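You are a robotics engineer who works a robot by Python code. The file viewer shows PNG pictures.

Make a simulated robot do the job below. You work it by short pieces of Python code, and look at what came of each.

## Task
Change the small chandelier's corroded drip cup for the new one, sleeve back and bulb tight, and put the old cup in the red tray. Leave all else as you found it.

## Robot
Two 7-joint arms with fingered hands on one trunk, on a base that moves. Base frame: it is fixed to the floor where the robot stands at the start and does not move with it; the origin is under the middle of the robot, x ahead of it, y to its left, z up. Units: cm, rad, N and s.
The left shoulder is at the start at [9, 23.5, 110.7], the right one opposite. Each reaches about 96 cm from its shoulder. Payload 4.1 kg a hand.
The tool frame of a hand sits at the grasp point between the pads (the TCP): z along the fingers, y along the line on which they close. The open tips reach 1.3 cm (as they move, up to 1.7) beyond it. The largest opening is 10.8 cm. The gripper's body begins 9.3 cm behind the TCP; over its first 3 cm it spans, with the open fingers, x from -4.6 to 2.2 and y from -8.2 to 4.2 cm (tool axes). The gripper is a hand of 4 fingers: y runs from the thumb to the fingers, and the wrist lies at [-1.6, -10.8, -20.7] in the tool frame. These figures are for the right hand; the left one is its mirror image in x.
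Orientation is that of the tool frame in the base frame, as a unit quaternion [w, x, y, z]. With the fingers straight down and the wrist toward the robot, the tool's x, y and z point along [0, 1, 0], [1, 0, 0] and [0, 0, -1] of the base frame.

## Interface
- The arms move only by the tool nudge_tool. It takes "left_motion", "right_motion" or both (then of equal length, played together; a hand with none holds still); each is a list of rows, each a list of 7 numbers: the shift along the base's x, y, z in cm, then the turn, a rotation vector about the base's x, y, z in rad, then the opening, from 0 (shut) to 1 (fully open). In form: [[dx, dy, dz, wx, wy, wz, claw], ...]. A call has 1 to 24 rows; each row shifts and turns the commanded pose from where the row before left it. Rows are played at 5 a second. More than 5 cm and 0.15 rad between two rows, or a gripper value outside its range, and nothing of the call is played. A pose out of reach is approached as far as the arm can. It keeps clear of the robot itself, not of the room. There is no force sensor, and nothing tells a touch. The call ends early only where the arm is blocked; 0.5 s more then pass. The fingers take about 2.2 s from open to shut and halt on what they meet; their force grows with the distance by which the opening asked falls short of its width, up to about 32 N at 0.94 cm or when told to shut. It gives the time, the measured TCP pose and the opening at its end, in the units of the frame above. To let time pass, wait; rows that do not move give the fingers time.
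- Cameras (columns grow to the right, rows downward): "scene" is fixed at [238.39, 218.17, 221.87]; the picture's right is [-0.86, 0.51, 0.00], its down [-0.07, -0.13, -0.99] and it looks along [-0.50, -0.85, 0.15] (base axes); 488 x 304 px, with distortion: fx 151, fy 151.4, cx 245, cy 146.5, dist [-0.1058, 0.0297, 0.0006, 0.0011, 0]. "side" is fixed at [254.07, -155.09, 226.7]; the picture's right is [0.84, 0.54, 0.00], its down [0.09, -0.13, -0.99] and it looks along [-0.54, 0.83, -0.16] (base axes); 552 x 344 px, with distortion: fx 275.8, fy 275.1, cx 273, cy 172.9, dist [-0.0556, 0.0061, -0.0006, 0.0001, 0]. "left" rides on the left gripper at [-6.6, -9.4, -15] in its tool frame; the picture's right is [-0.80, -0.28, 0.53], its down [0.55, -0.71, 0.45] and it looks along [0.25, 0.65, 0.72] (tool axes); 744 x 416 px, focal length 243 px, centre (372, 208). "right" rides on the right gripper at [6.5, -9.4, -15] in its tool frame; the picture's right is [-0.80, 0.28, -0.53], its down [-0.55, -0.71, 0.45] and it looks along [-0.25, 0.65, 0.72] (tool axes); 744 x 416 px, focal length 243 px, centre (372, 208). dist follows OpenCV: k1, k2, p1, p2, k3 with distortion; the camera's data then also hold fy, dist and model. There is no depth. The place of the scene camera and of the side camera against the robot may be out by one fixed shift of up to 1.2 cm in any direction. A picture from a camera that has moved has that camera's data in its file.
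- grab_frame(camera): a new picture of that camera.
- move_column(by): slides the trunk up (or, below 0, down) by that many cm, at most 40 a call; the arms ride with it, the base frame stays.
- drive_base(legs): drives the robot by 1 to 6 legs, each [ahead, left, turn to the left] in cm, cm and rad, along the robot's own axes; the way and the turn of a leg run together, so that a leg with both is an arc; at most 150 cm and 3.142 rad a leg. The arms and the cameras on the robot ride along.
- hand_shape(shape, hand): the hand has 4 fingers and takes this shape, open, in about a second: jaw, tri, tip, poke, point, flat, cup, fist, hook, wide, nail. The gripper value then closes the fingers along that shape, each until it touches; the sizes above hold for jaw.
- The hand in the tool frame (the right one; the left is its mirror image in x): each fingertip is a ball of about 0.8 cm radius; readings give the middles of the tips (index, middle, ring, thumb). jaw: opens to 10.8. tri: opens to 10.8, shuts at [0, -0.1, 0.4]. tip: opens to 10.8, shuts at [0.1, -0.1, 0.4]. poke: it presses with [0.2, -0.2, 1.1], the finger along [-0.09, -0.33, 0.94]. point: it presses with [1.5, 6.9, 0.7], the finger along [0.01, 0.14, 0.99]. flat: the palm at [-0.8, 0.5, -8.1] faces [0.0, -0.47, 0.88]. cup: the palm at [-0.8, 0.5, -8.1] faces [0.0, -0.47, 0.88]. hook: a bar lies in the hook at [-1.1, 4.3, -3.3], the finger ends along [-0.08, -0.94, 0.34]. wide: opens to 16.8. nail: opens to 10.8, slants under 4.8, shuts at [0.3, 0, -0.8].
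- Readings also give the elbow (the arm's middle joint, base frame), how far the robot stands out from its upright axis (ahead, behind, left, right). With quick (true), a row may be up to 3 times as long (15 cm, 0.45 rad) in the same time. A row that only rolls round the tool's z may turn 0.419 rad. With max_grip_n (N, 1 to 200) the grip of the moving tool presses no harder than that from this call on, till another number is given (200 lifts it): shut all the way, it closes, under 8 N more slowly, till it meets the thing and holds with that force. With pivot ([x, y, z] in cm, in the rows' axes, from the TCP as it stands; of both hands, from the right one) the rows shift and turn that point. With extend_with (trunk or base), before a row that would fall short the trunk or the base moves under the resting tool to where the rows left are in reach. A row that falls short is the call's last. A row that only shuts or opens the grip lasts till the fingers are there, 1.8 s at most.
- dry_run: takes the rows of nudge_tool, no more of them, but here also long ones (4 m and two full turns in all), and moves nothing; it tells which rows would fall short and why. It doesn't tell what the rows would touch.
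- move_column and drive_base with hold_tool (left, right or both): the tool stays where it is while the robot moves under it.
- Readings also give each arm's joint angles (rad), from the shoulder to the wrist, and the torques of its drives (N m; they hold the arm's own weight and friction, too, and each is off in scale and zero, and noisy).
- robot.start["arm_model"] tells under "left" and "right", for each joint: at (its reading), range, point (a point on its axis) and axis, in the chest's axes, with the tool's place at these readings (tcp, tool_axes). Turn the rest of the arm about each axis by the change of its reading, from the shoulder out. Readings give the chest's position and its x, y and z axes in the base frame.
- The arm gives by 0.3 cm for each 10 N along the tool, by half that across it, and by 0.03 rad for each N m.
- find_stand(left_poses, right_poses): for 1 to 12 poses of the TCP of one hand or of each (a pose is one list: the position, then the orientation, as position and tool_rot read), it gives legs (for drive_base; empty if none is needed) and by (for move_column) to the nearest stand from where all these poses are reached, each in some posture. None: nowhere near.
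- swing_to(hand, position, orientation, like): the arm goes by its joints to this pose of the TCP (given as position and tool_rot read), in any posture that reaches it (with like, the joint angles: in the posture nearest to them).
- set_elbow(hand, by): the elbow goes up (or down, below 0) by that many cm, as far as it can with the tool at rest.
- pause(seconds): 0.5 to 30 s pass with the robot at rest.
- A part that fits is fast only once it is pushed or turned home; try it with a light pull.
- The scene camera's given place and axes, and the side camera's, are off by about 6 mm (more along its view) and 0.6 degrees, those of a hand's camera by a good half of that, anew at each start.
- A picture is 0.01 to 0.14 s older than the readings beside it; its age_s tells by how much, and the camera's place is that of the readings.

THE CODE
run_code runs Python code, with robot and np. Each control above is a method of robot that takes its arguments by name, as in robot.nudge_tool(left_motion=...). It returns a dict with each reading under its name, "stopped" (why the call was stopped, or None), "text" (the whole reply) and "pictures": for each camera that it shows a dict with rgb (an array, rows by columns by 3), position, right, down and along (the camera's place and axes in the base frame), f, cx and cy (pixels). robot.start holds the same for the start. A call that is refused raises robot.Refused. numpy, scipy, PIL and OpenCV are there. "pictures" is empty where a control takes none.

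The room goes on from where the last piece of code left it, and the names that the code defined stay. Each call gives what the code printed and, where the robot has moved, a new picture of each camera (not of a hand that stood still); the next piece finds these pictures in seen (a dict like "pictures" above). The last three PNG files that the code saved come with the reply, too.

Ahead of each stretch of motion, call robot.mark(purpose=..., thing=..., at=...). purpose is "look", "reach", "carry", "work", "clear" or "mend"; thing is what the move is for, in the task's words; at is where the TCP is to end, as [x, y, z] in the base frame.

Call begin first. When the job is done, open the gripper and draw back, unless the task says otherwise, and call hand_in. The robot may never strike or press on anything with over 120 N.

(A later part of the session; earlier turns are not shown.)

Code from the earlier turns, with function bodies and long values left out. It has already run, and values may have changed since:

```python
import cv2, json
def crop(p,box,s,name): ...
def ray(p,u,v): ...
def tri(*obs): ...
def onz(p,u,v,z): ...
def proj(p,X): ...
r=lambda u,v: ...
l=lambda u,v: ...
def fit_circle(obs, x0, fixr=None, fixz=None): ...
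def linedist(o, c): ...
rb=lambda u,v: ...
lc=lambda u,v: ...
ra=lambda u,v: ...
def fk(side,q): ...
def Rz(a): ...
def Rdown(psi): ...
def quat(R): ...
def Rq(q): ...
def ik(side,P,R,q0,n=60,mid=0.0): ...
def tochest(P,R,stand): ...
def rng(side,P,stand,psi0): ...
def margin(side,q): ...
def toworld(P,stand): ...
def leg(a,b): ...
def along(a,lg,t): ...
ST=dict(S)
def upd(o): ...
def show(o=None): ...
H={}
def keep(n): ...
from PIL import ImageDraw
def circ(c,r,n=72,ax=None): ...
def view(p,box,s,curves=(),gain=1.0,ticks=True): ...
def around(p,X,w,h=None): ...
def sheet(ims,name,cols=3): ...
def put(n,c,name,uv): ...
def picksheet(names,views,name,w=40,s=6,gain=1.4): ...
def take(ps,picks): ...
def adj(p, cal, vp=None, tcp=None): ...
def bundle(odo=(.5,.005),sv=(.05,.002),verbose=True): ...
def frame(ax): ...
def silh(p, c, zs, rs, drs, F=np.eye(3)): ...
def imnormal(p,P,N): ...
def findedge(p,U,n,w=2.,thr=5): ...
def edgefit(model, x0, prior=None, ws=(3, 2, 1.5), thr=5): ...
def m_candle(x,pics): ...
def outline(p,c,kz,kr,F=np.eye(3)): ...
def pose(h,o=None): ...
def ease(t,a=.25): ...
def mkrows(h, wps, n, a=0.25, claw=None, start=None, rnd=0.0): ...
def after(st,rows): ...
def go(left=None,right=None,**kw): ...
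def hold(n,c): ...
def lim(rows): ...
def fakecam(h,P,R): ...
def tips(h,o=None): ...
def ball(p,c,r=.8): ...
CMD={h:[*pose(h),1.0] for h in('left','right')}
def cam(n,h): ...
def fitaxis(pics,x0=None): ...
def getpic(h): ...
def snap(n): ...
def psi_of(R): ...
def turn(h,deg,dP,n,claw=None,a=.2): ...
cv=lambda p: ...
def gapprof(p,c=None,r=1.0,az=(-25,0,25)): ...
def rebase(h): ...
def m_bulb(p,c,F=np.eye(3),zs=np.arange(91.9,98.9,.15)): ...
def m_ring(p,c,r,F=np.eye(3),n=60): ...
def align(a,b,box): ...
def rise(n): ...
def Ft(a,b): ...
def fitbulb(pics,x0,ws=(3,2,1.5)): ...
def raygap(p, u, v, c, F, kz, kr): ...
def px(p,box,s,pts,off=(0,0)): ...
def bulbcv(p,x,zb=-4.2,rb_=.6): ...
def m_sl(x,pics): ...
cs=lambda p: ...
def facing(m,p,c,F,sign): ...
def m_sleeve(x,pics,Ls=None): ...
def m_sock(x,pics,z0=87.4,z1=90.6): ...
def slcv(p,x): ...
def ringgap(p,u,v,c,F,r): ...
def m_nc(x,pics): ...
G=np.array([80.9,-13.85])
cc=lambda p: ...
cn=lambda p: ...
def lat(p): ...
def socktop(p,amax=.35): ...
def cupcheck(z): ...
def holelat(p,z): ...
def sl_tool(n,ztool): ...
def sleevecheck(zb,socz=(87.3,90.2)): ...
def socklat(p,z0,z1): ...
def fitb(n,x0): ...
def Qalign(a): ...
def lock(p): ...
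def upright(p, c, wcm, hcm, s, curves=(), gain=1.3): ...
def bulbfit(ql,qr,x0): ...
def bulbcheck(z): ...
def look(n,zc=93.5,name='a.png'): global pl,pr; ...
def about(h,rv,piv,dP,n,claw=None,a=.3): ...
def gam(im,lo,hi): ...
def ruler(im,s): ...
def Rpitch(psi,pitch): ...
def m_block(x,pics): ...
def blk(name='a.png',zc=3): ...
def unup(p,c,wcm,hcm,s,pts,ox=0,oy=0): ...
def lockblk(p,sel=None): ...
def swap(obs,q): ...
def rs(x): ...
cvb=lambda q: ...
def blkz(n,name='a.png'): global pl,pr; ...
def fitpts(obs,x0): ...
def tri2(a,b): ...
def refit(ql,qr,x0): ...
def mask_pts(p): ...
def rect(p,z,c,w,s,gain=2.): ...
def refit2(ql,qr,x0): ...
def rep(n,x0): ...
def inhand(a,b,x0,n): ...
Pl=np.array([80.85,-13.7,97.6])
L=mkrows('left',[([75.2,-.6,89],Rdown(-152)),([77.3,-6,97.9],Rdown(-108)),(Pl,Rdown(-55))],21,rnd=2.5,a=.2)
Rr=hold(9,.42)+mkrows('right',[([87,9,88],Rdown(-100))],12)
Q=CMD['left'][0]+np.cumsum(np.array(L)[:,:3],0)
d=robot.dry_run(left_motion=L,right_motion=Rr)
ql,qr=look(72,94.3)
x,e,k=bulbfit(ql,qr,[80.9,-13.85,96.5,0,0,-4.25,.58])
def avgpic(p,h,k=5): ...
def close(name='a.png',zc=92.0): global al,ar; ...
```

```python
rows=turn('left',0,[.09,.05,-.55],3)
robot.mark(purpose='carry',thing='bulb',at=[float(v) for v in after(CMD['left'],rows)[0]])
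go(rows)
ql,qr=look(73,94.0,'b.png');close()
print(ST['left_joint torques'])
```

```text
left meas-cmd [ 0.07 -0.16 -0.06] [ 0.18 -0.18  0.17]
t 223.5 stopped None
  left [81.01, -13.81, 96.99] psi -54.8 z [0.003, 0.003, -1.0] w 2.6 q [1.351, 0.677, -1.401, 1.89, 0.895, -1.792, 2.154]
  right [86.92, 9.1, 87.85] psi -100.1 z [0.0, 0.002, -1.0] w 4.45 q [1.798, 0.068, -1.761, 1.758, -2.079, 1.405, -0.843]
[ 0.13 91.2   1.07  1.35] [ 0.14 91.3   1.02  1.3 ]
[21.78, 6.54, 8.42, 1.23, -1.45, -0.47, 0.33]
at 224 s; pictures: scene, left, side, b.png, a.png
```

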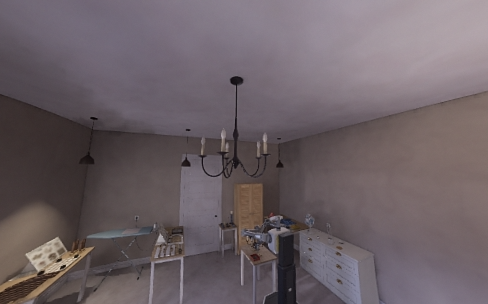

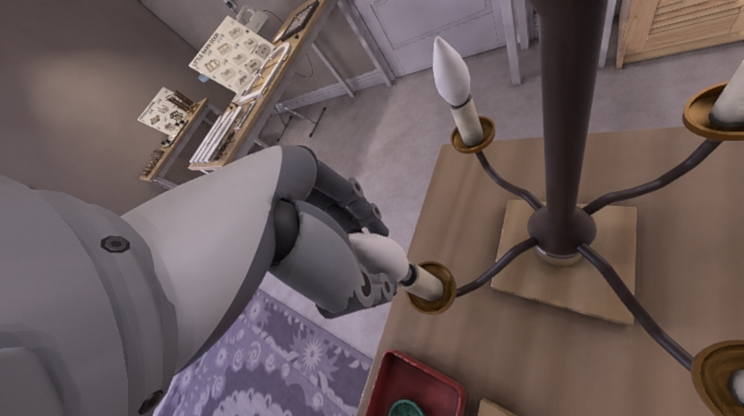

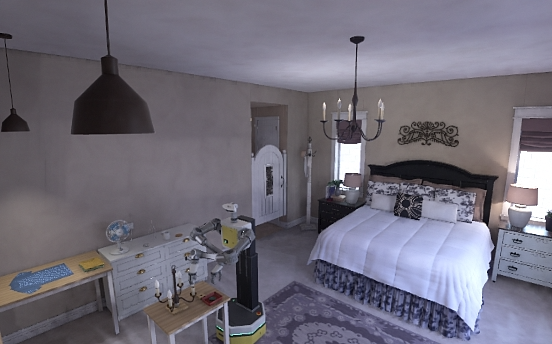

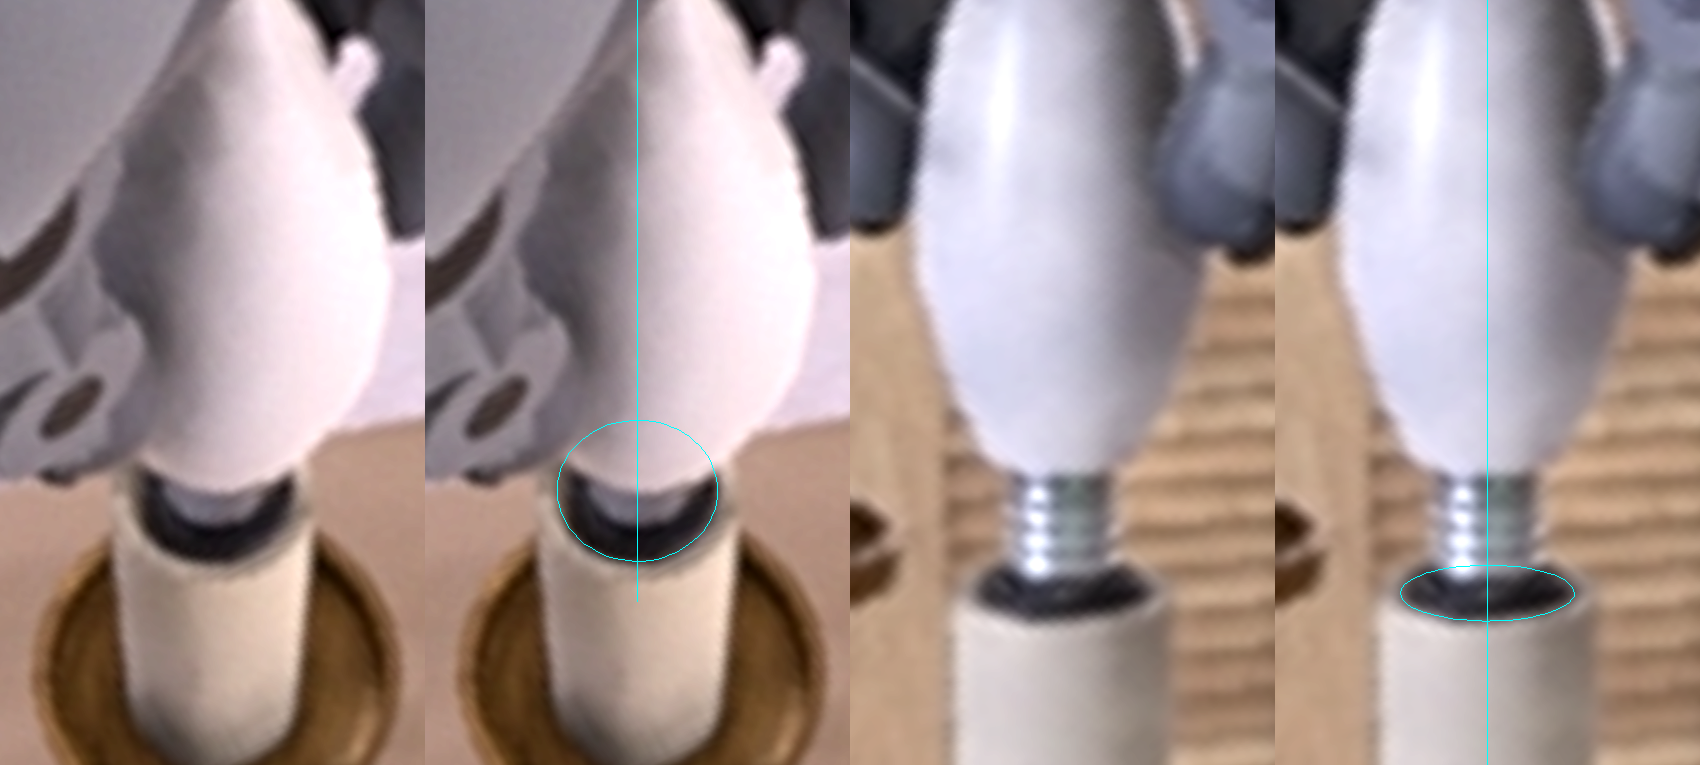

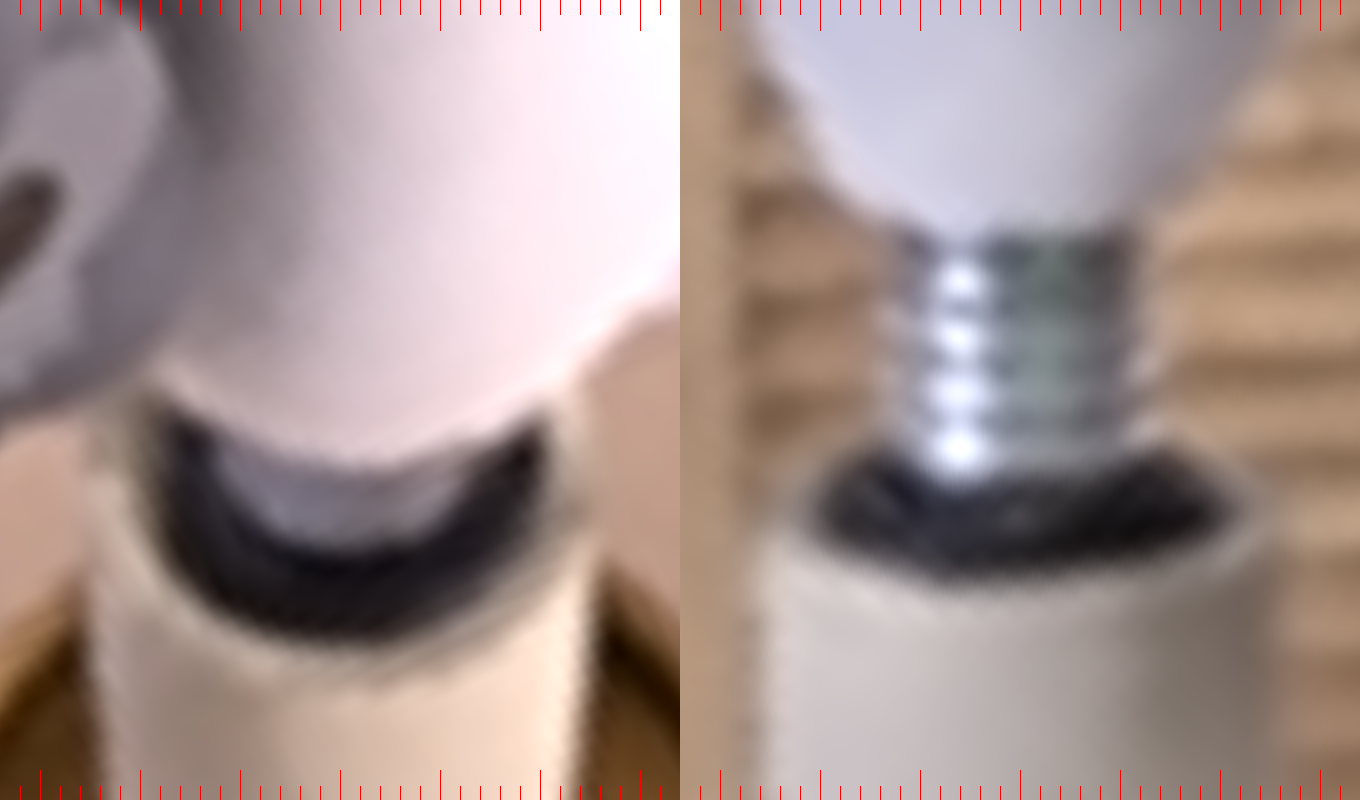

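```python
rows=turn('left',0,[0,0,-.68],4)
robot.mark(purpose='carry',thing='bulb',at=[float(v) for v in after(CMD['left'],rows)[0]])
go(rows)
ql,qr=look(74,94.0,'b.png');close()
print(ST['left_joint torques'],ST['left_fingertips'])
```

```text
left meas-cmd [ 0.01 -0.16  0.1 ] [ 0.14 -0.44  0.28]
t 224.7 stopped None
  left [80.95, -13.81, 96.47] psi -54.7 z [0.008, 0.002, -1.0] w 2.53 q [1.342, 0.672, -1.407, 1.883, 0.883, -1.789, 2.155]
  right [86.96, 9.13, 87.87] psi -100.1 z [0.0, 0.002, -1.0] w 4.45 q [1.798, 0.07, -1.761, 1.758, -2.079, 1.405, -0.843]
[ 0.11 91.51  0.84  1.37] [-0.01 91.32  1.07  1.3 ]
[22.52, 5.54, 8.15, 1.78, -1.31, 0.48, 0.29] [[-0.79, 2.0, 0.51], [0.98, 2.07, 0.4], [2.74, -0.48, -7.09], [0.1, -2.23, 0.25]]
at 225 s; pictures: scene, left, side, b.png, a.png
```

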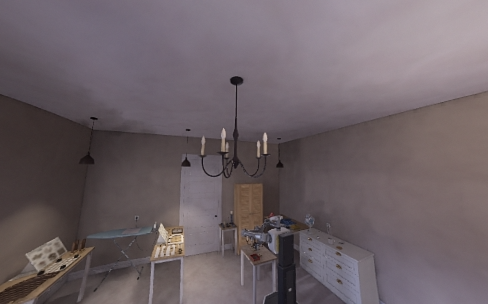

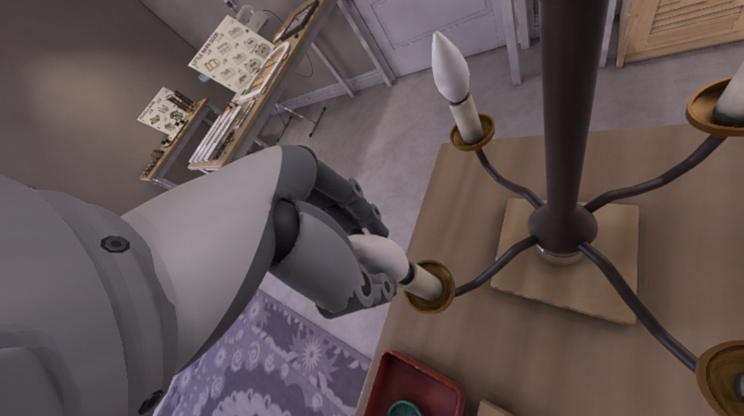

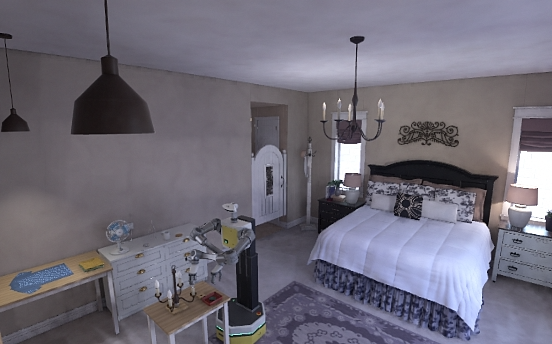

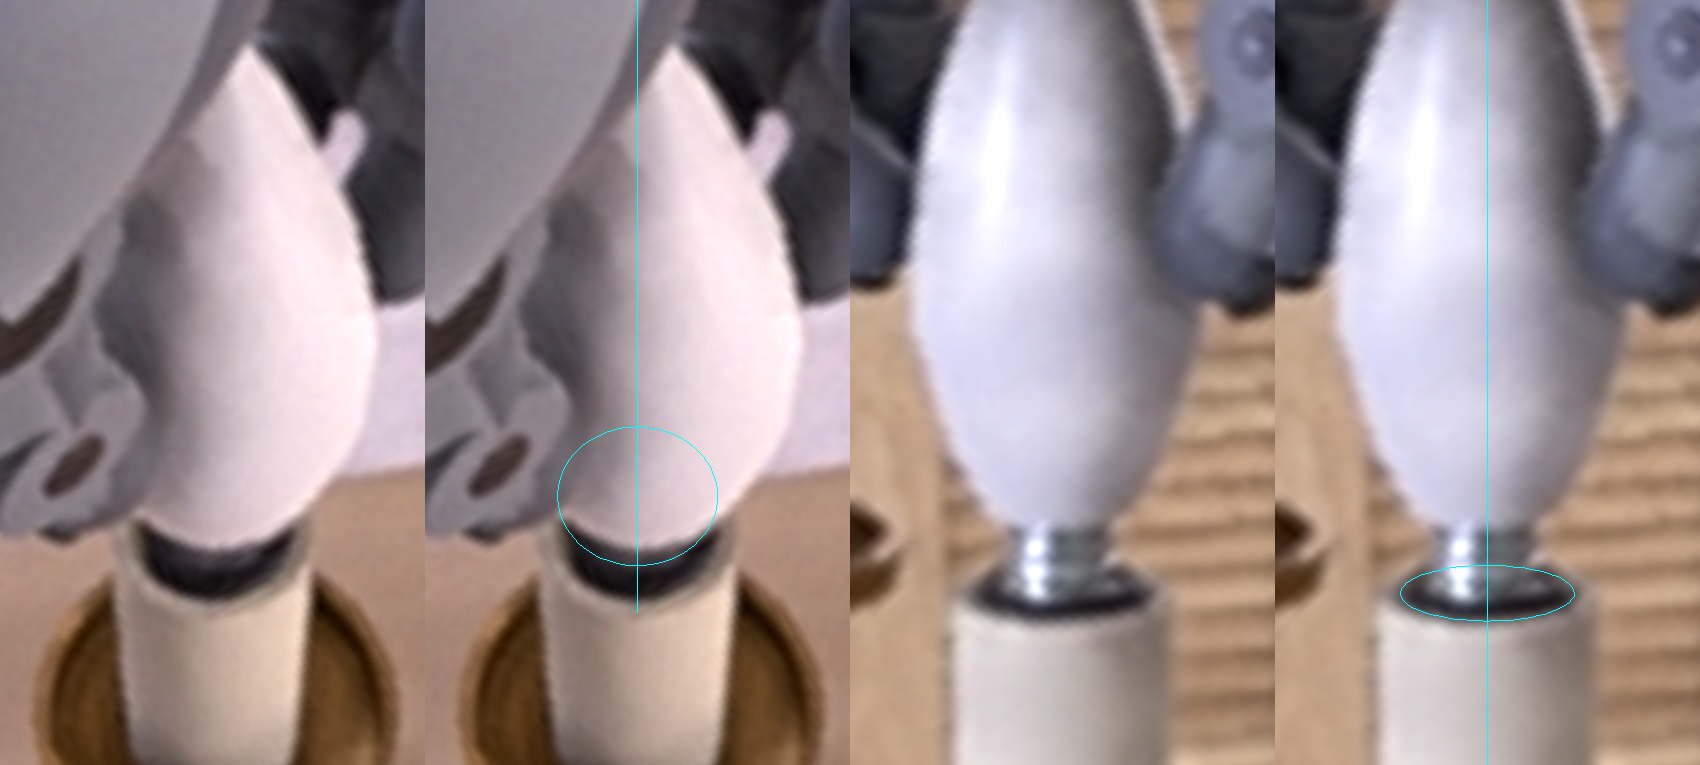

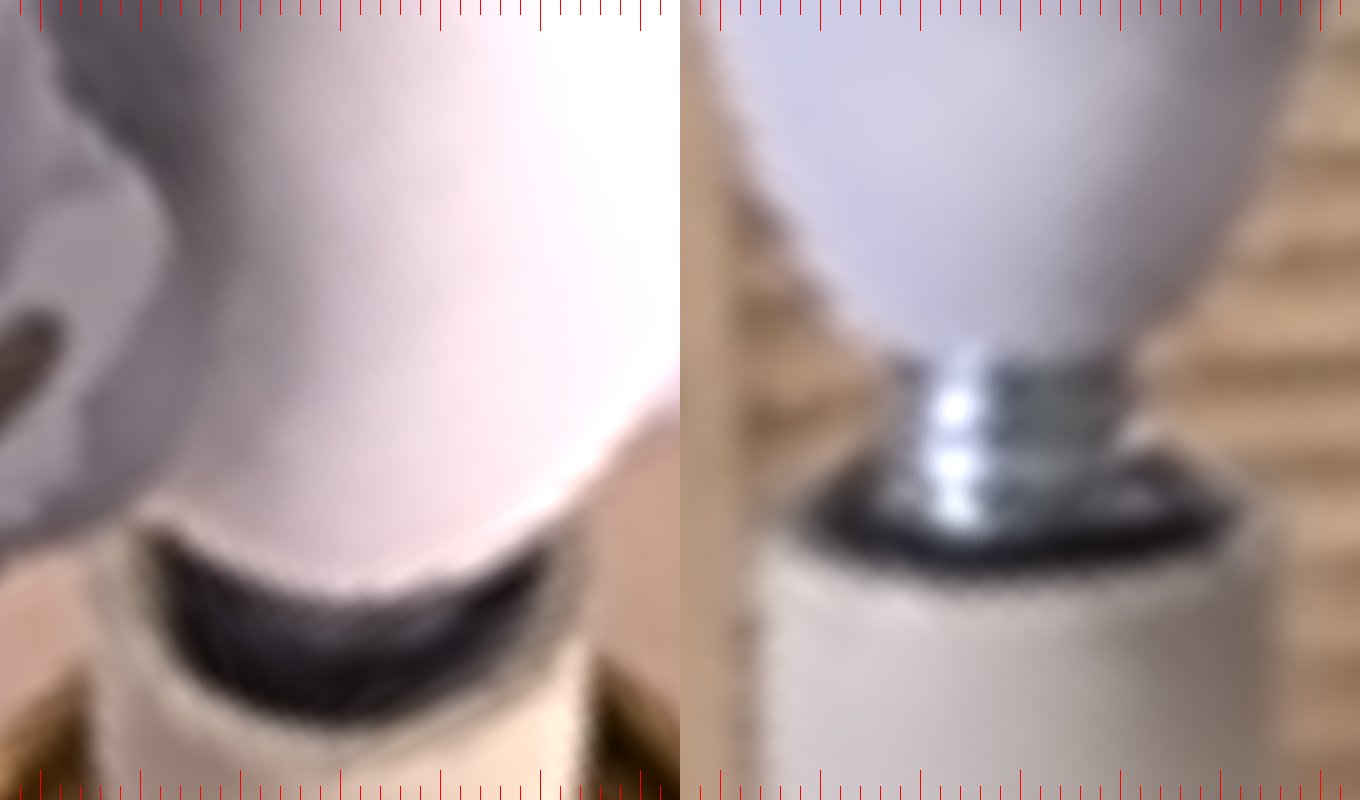

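```python
rows=turn('left',-173,[0,0,-.14],16)
for i,dz in enumerate((.06,.05,.04)): rows[i][2]-=dz
print(lim(rows))
robot.mark(purpose='work',thing='bulb',at=[float(v) for v in after(CMD['left'],rows)[0]])
go(rows)
ql,qr=look(75,94.0,'b.png');close()
print(ST['left_joint torques'],ST['left_fingertips'])
```

```text
(np.float64(0.06), np.float64(0.236))
left meas-cmd [-0.08 -0.23  0.43] [-0.23  0.28  0.2 ]
t 228.1 stopped None
  left [80.86, -13.88, 96.51] psi 132.2 z [-0.005, -0.004, -1.0] w 2.51 q [1.414, 0.653, -1.244, 1.19, 2.185, -1.517, -1.55]
  right [86.92, 9.13, 87.87] psi -100.1 z [0.0, 0.002, -1.0] w 4.45 q [1.808, 0.077, -1.752, 1.765, -2.068, 1.41, -0.848]
[ 0.06 91.22  1.1   1.35] [ 0.   91.31  1.03  1.3 ]
[23.54, 6.31, 5.06, 0.8, -0.12, 0.18, 0.18] [[-0.79, 2.0, 0.51], [0.82, 2.08, 0.45], [2.74, -0.48, -7.09], [0.1, -2.23, 0.25]]
at 228 s; pictures: scene, left, side, b.png, a.png
```

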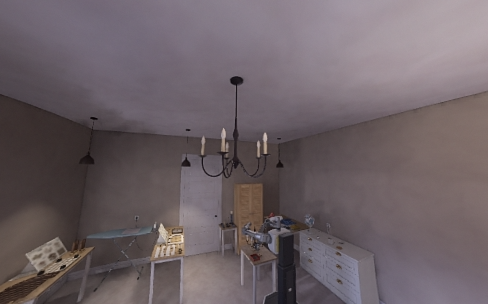

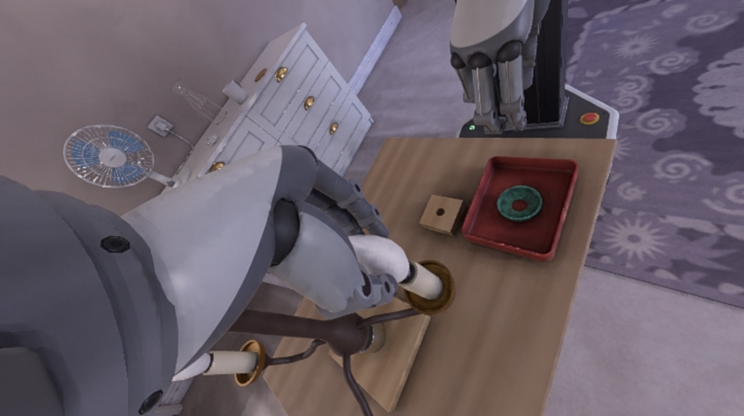

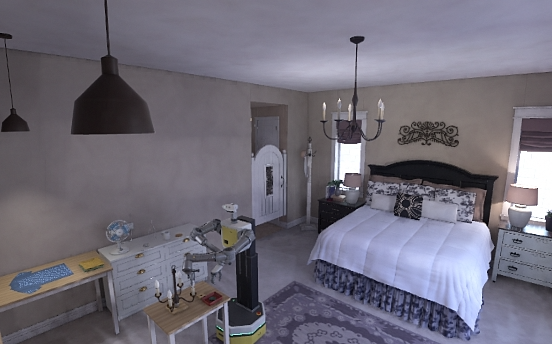

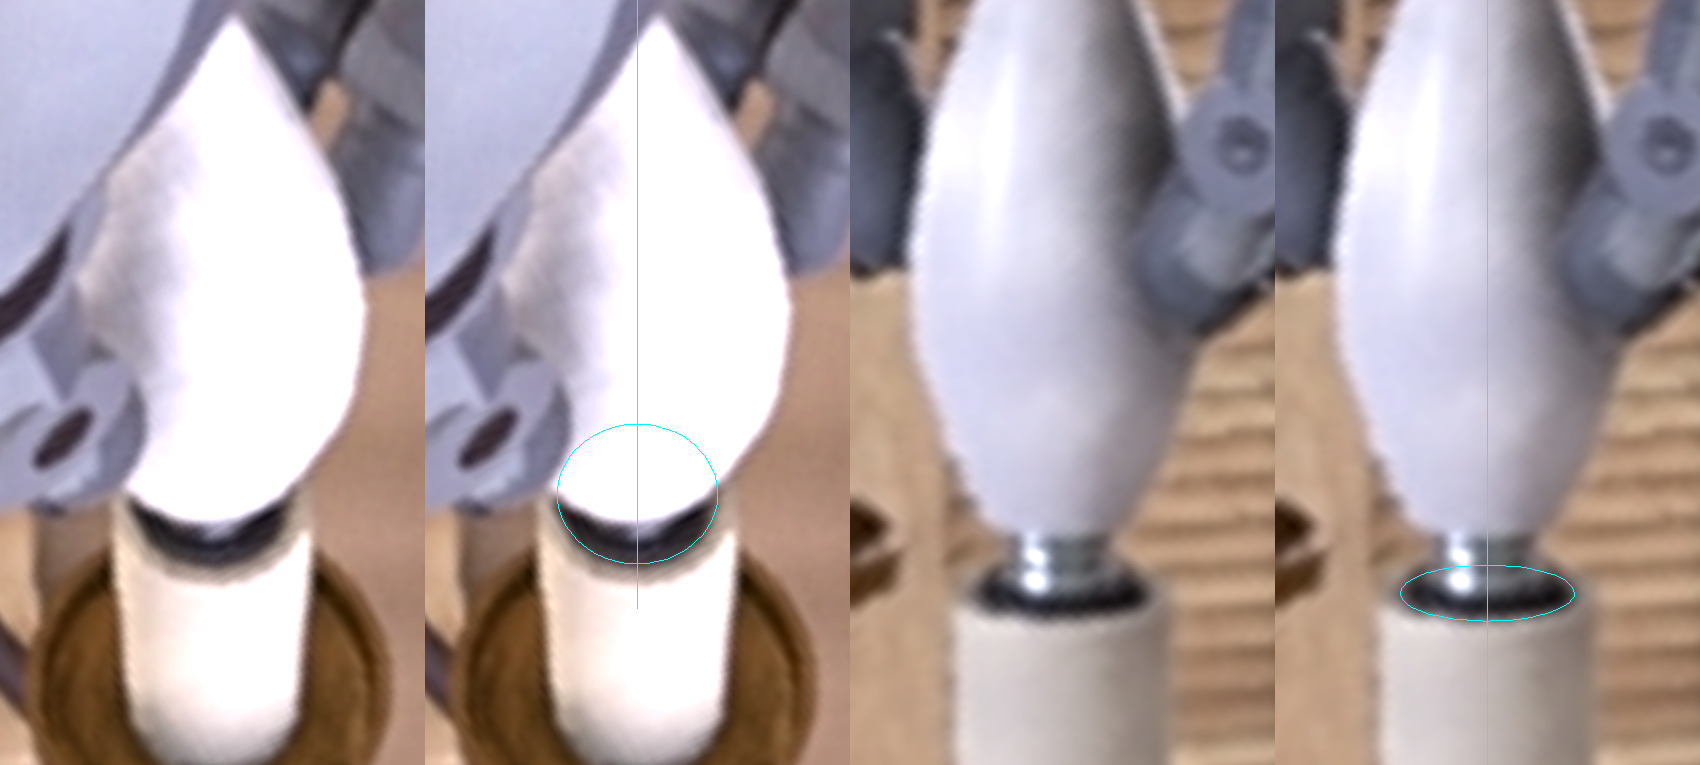

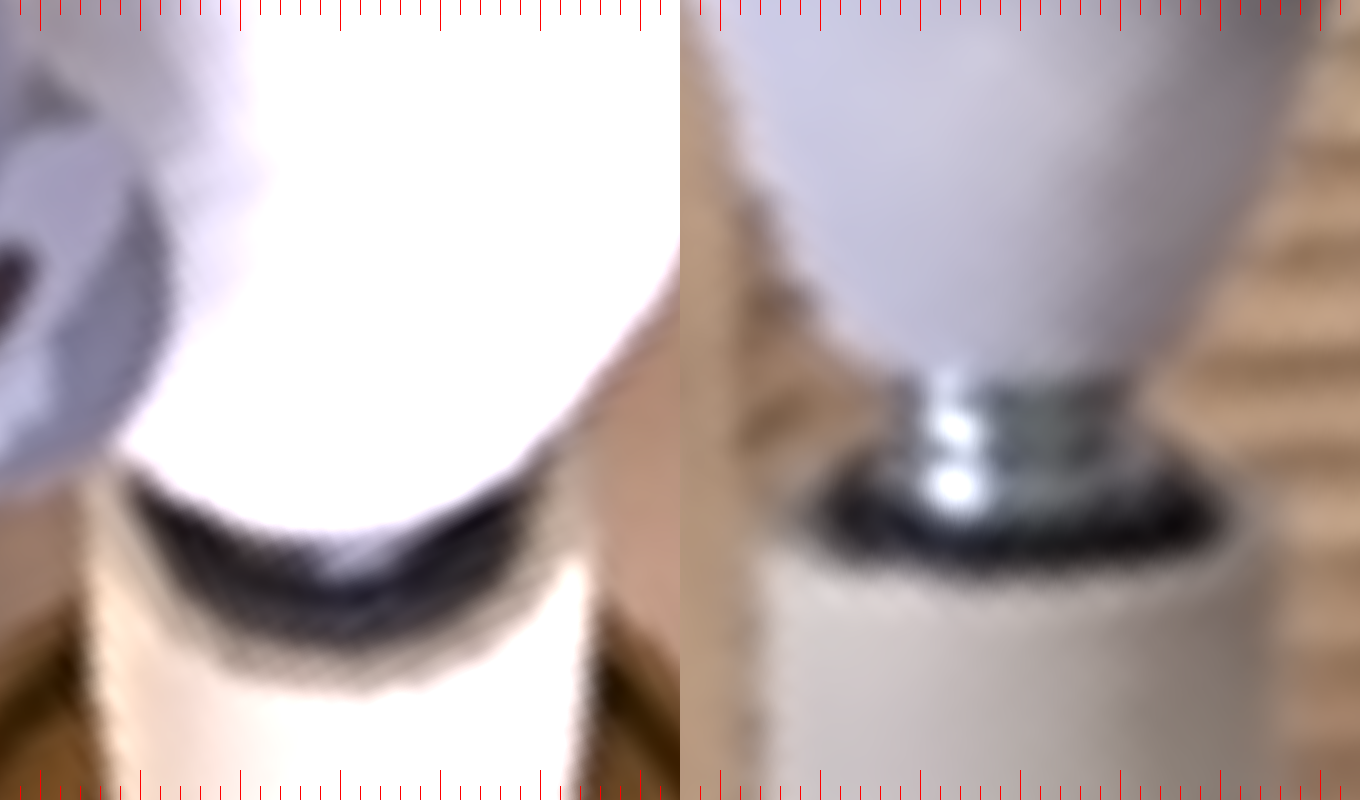

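```python
def bulbz(q,z0,lo=91.55,hi=93.6):
    n,w=lat(q)
    def m(x):
        c=np.array([*(G+x[0]*n),x[1]]);F=Ft(*(x[2]*n))
        return [m_bulb(q,c,F,np.r_[np.arange(lo,hi,.08),np.arange(96.2,98.8,.08)])]
    x,e,k=edgefit(m,[0,z0,0],ws=(3,2,1.5,1.2),thr=4);return x,e,k
def relz(n0,n1,zc):
    # vertical shift of the bulb's lower glass against the sleeve between two right-camera views
    out=[]
    for c,w,h in(([*G,zc],4.4,2.0),([*G,90.6],3.6,2.2)):
        a,b=[cv2.cvtColor(np.array(upright(cam(n,'right'),c,w,h,40,[],1.)),cv2.COLOR_RGB2GRAY).astype(np.float32) for n in(n0,n1)]
        W=np.eye(2,3,dtype=np.float32);_,W=cv2.findTransformECC(a,b,W,cv2.MOTION_TRANSLATION,(3,200,1e-6),None,3);out.append(W[:,2]/40)
    return out[0]-out[1]
for n,z0 in((73,95.9),(74,95.2),(75,95.1)):
    q=lock(cam(n,'right'))[0];print(n,bulbz(q,z0))
print(relz(74,75,93.0))
for n in(14,17,19,75):print(n,H[n]['st']['left_joint torques'],H[n]['st']['left_joint angles'])
```

```text
73 (array([ 0.11, 95.86, -0.03]), np.float64(0.13101737497528623), 92)
74 (array([ 0.16, 95.19, -0.02]), np.float64(0.09337441146059922), 92)
75 (array([ 0.12, 95.13, -0.01]), np.float64(0.29086219011932657), 110)
[-0.02  0.04]
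14 [26.21, 8.06, 7.46, 0.97, 0.11, -0.12, 0.27] [1.395, 0.649, -1.194, 1.189, 2.155, -1.548, -1.536]
17 [26.12, 7.57, 7.26, 0.9, 0.01, -0.23, 0.22] [1.398, 0.651, -1.196, 1.189, 2.155, -1.552, -1.531]
19 [26.28, 7.86, 7.31, 0.86, 0.05, -0.14, 0.29] [1.426, 0.665, -1.243, 1.199, 2.192, -1.525, -1.541]
75 [23.54, 6.31, 5.06, 0.8, -0.12, 0.18, 0.18] [1.414, 0.653, -1.244, 1.19, 2.185, -1.517, -1.55]
at 228 s; pictures: none, as the robot has not moved
```

```python
rows=[[0,0,.08,0,0,0,.47]]+hold(2,.47)
robot.mark(purpose='work',thing='bulb',at=[float(v) for v in after(CMD['left'],rows)[0]])
go(rows)
ql,qr=look(76,94.0,'b.png');close()
print(ST['left_joint torques'],ST['left_fingertips'],bulbz(qr,95.1))
```

```text
left meas-cmd [-0.05 -0.12  0.07] [-0.04  0.11  0.09]
t 229.9 stopped None
  left [80.89, -13.77, 96.23] psi 132.1 z [-0.002, -0.001, -1.0] w 5.04 q [1.414, 0.653, -1.246, 1.192, 2.182, -1.517, -1.548]
  right [86.92, 9.1, 87.86] psi -100.1 z [0.0, 0.002, -1.0] w 4.45 q [1.808, 0.077, -1.752, 1.766, -2.068, 1.41, -0.846]
[-0.05 91.33  1.04  1.34] [-0.01 91.3   1.03  1.3 ]
[26.44, 8.07, 7.92, 0.99, 0.1, -0.06, 0.14] [[-0.96, 3.3, 0.55], [0.91, 3.3, 0.4], [2.64, -0.79, -6.04], [0.32, -3.42, 0.31]] (array([ 0.12, 95.15, -0.01]), np.float64(0.3053817599116592), 110)
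at 230 s; pictures: scene, left, side, b.png, a.png
```

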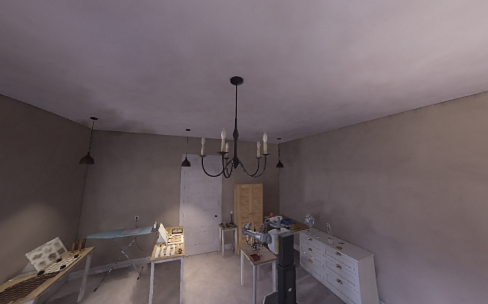

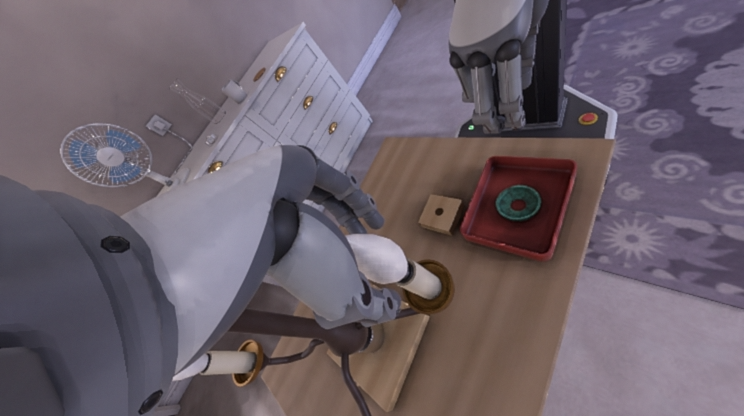

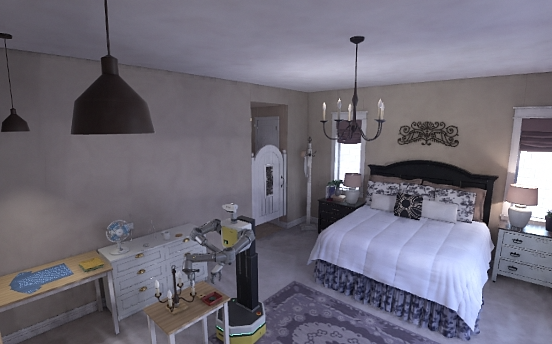

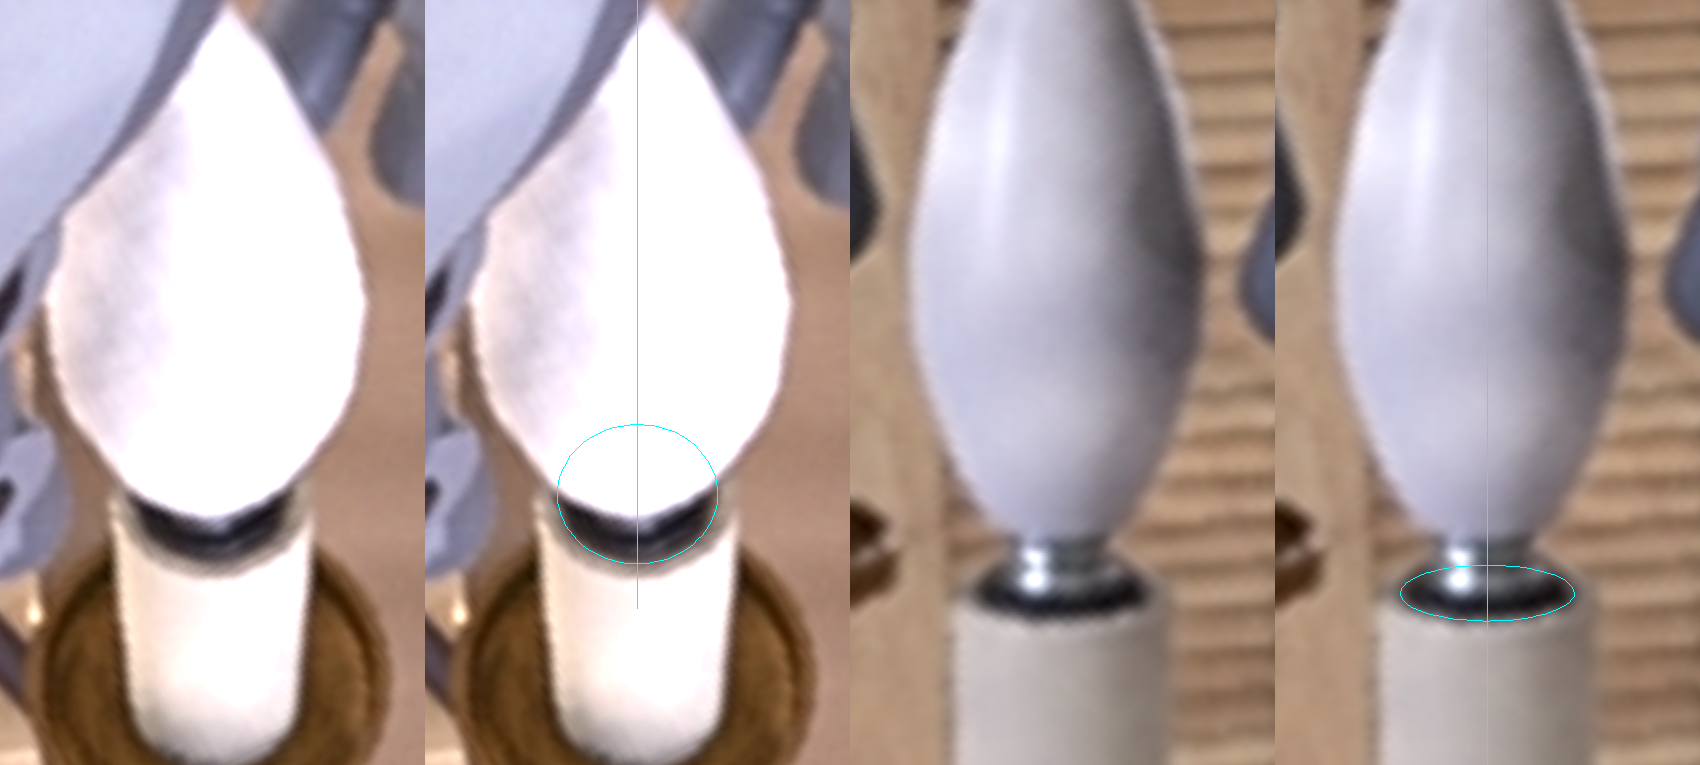

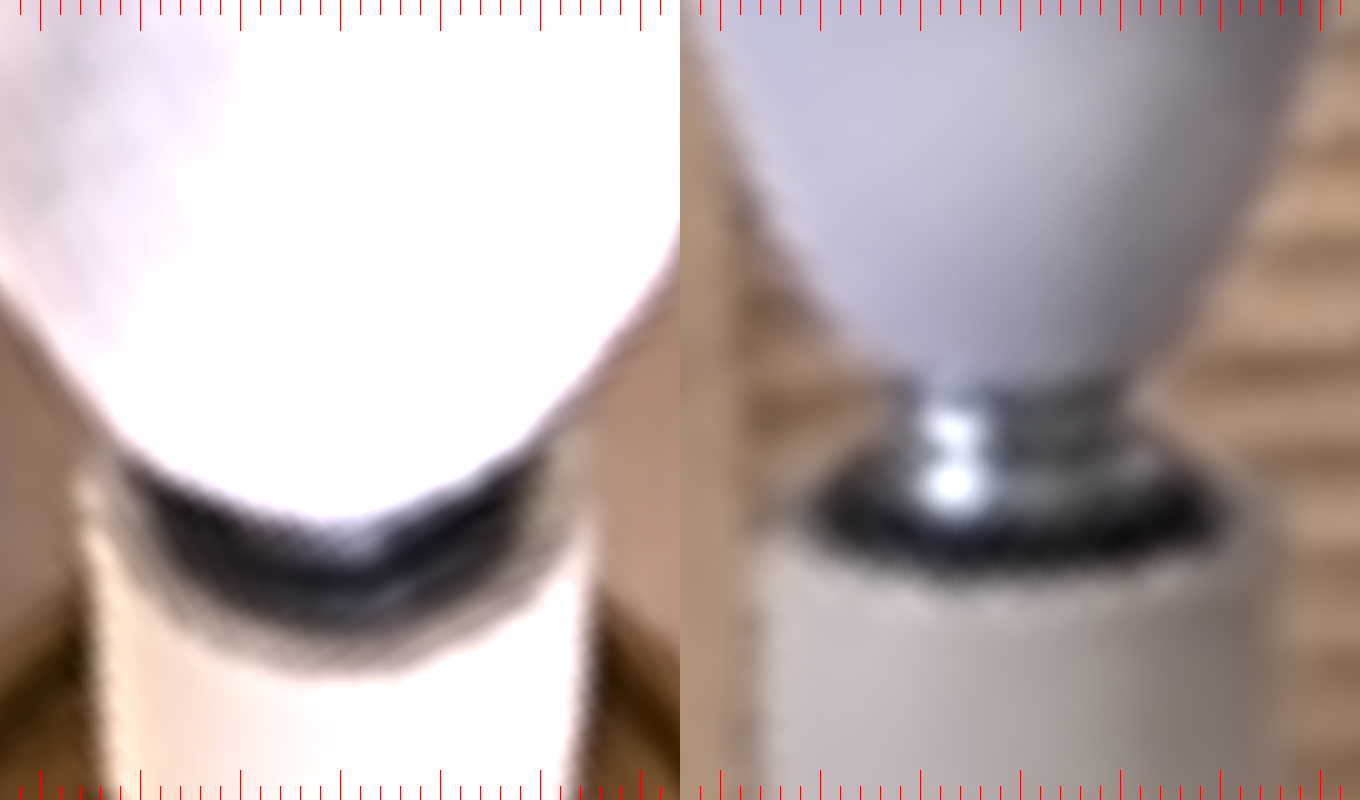

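```python
def stroke(dz=-.14,opening=True,deg=176):
    robot.mark(purpose='work',thing='bulb',at=[float(v) for v in CMD['left'][0]+[0,0,dz]])
    back=(hold(1,.47) if opening else [])+turn('left',deg,[0,0,0],13,claw=.47)
    go(back+hold(1,0));print('grip',ST['left_fingertips'],ST['left_joint torques'])
    go(turn('left',-deg,[0,0,dz],16));print('end',ST['left_fingertips'],ST['left_joint torques'])
stroke(-.17,False)
ql,qr=look(77,94.0,'b.png');close()
print(bulbz(qr,95.0))
```

```text
left meas-cmd [ 0.16 -0.07 -0.03] [ 0.32  0.11 -0.08]
t 234.6 stopped None
  left [81.1, -13.72, 96.13] psi -52.1 z [-0.002, 0.006, -1.0] w 2.97 q [1.419, 0.679, -1.499, 1.88, 0.963, -1.74, 2.25]
  right [86.94, 9.09, 87.84] psi -100.1 z [0.0, 0.002, -1.0] w 4.45 q [1.799, 0.07, -1.761, 1.759, -2.077, 1.407, -0.843]
grip [[-1.04, 2.07, 0.44], [0.93, 2.07, 0.43], [2.7, -0.81, -6.51], [0.11, -2.35, 0.14]] [22.59, 6.02, 8.47, 1.65, -1.3, -0.2, 0.25]
left meas-cmd [-0.04 -0.1   0.23] [-0.1   0.58 -0.06]
t 238.3 stopped None
  left [80.9, -13.75, 96.22] psi 131.9 z [-0.01, -0.002, -1.0] w 2.69 q [1.424, 0.651, -1.278, 1.185, 2.206, -1.496, -1.569]
  right [86.96, 9.11, 87.85] psi -100.1 z [0.0, 0.002, -1.0] w 4.45 q [1.805, 0.072, -1.759, 1.761, -2.073, 1.405, -0.843]
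end [[-1.02, 2.0, 0.6], [1.04, 2.02, 0.33], [2.71, -0.5, -7.11], [0.16, -2.25, 0.31]] [26.19, 6.61, 8.26, 0.85, 0.02, 0.94, 0.18]
[-0.02 91.46  1.09  1.34] [ 0.   91.32  1.06  1.29]
(array([ 0.12, 94.99, -0.01]), np.float64(0.26232653321071503), 112)
at 238 s; pictures: scene, left, side, b.png, a.png
```

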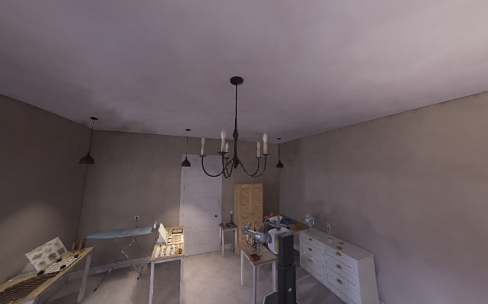

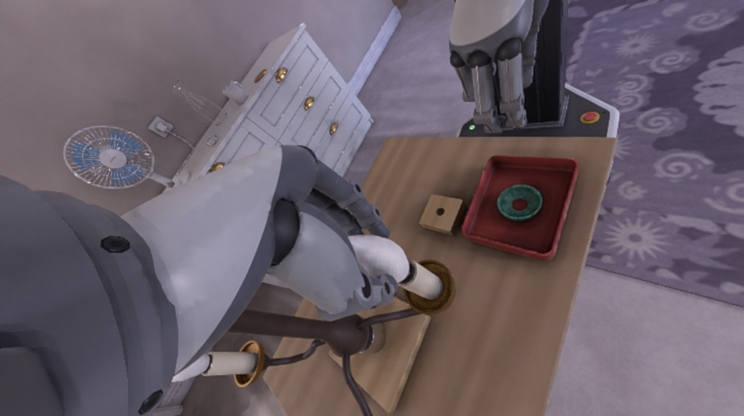

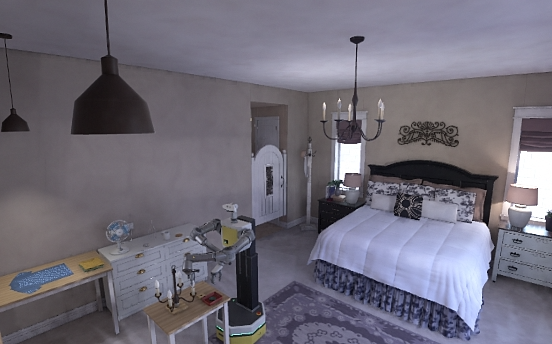

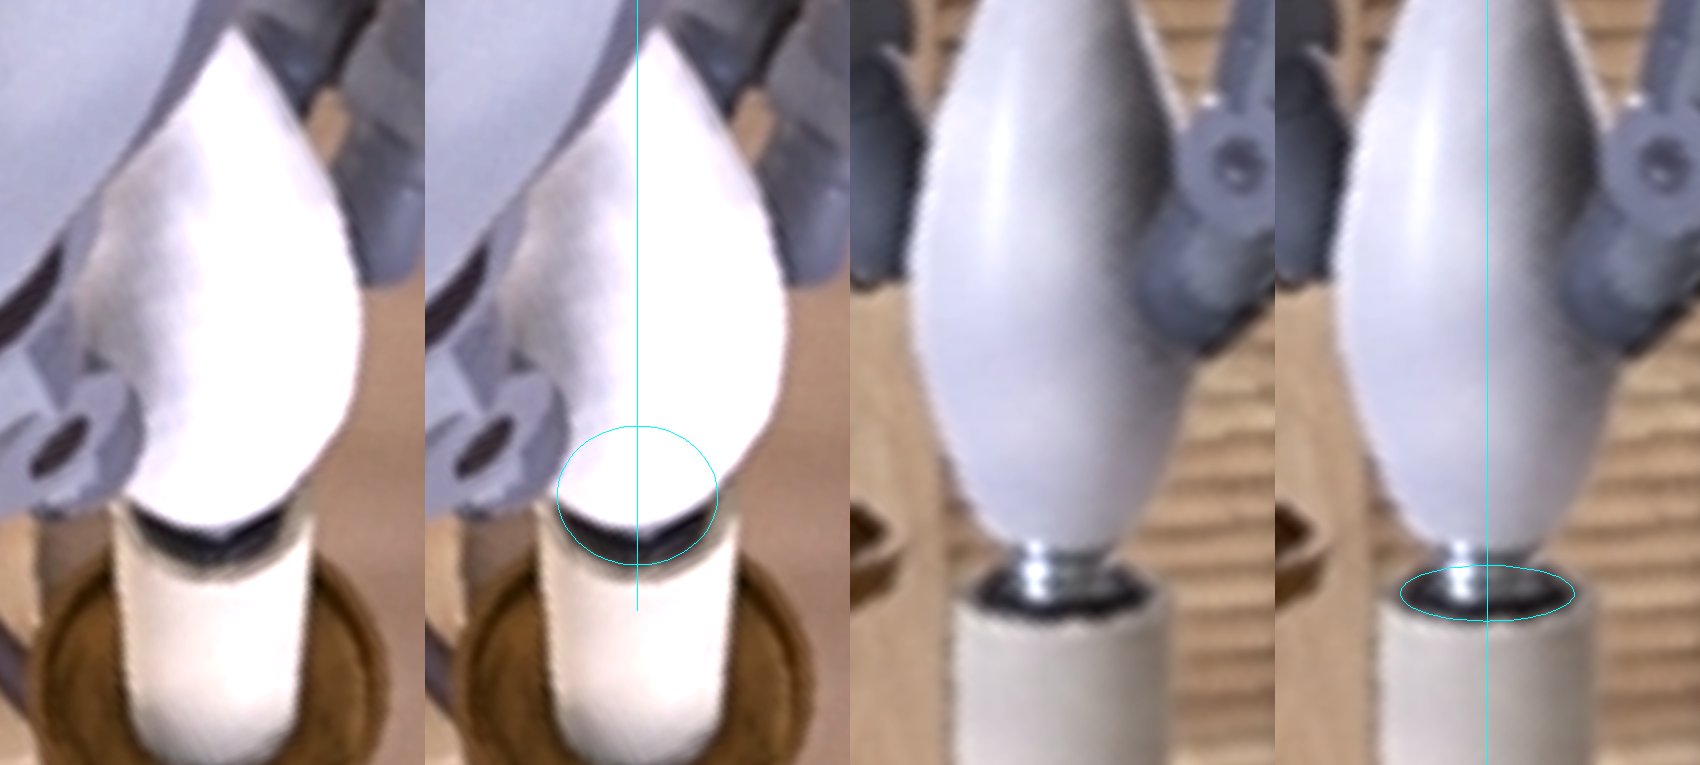

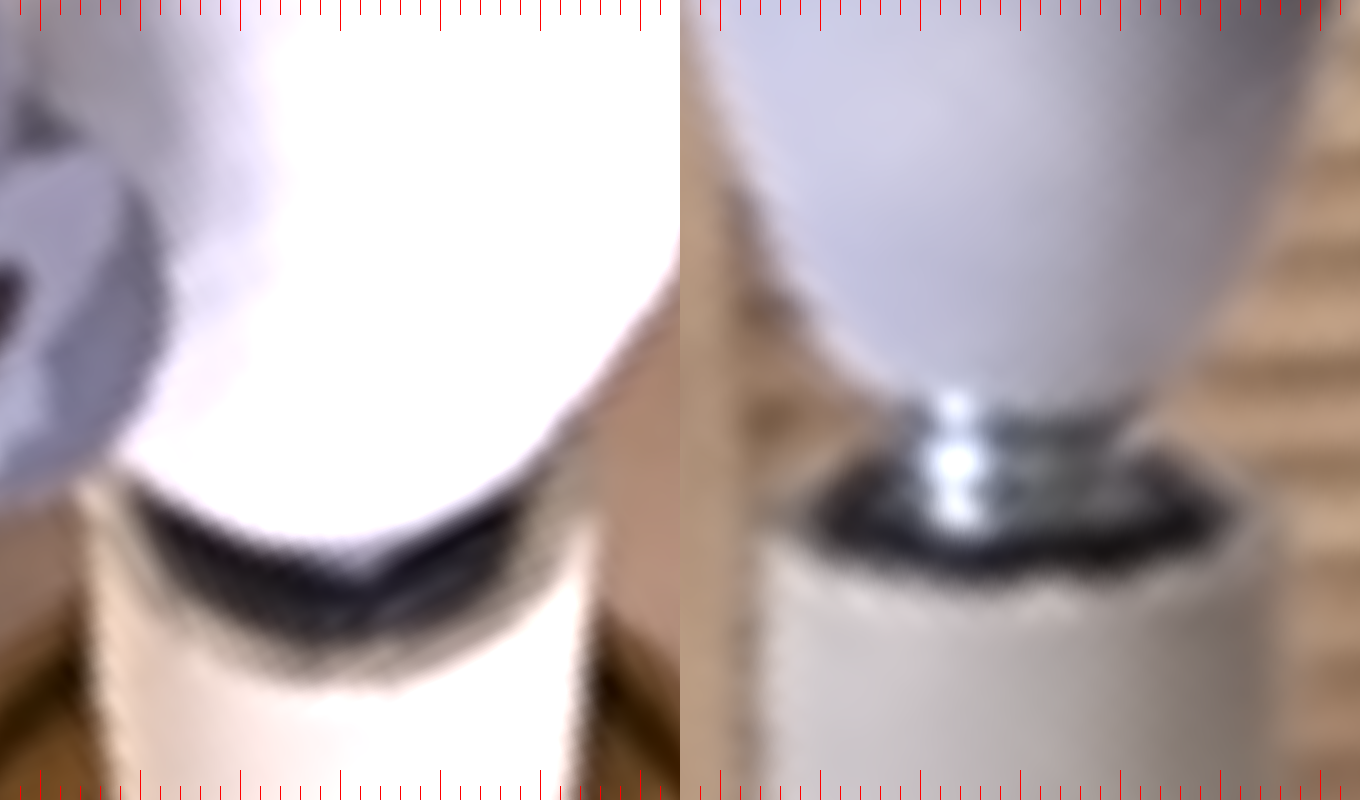

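```python
stroke();stroke()
ql,qr=look(78,94.0,'b.png');close()
print(bulbz(qr,94.72))
```

```text
left meas-cmd [ 0.06 -0.17  0.13] [ 0.36  0.   -0.08]
t 244.2 stopped None
  left [81.0, -13.82, 96.12] psi -52.1 z [-0.0, 0.006, -1.0] w 2.67 q [1.424, 0.681, -1.503, 1.88, 0.967, -1.733, 2.248]
  right [86.92, 9.09, 87.85] psi -100.1 z [0.0, 0.002, -1.0] w 4.45 q [1.806, 0.072, -1.758, 1.761, -2.072, 1.405, -0.845]
grip [[-0.94, 2.16, 0.48], [1.04, 2.17, 0.48], [2.76, -0.7, -6.53], [0.09, -2.36, 0.28]] [22.98, 6.38, 8.13, 1.46, -1.04, -0.31, 0.14]
left meas-cmd [-0.13 -0.16  0.02] [-0.23  0.28 -0.06]
t 248.0 stopped None
  left [80.81, -13.81, 95.87] psi 131.9 z [-0.005, -0.004, -1.0] w 2.75 q [1.438, 0.651, -1.316, 1.18, 2.229, -1.478, -1.583]
  right [86.96, 9.11, 87.87] psi -100.1 z [0.0, 0.002, -1.0] w 4.45 q [1.799, 0.072, -1.758, 1.761, -2.077, 1.408, -0.845]
end [[-0.97, 1.92, 0.41], [0.93, 2.01, 0.53], [2.69, -0.46, -7.09], [0.09, -2.36, 0.28]] [25.18, 6.39, 7.24, 0.12, 0.27, 0.51, 0.13]
left meas-cmd [ 0.11 -0.22  0.1 ] [-0.11 -0.04 -0.19]
t 253.8 stopped None
  left [81.05, -13.87, 95.95] psi -52.2 z [0.001, -0.002, -1.0] w 3.01 q [1.52, 0.691, -1.62, 1.892, 1.025, -1.649, 2.306]
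  right [86.93, 9.09, 87.84] psi -100.1 z [0.0, 0.002, -1.0] w 4.45 q [1.806, 0.077, -1.751, 1.765, -2.07, 1.41, -0.848]
grip [[-1.0, 2.06, 0.38], [0.96, 2.07, 0.39], [2.72, -0.73, -6.24], [0.09, -2.36, 0.28]] [22.09, 5.75, 8.01, 1.22, -1.37, -0.28, 0.23]
left meas-cmd [-0.05 -0.15  0.1 ] [-0.1   0.58 -0.16]
t 257.5 stopped None
  left [80.89, -13.8, 95.81] psi 131.8 z [-0.01, -0.002, -1.0] w 2.81 q [1.417, 0.651, -1.269, 1.19, 2.194, -1.497, -1.564]
  right [86.96, 9.11, 87.85] psi -100.1 z [0.0, 0.002, -1.0] w 4.45 q [1.805, 0.075, -1.752, 1.765, -2.072, 1.41, -0.846]
end [[-1.05, 2.05, 0.43], [0.91, 1.99, 0.39], [2.66, -0.49, -7.09], [0.09, -2.36, 0.28]] [26.53, 5.79, 7.77, 0.78, 0.34, 0.51, 0.05]
[-0.05 91.62  0.98  1.35] [ 0.   91.3   1.03  1.29]
(array([ 0.11, 94.73, -0.01]), np.float64(0.2579414926030784), 110)
at 258 s; pictures: scene, left, side, b.png, a.png
```

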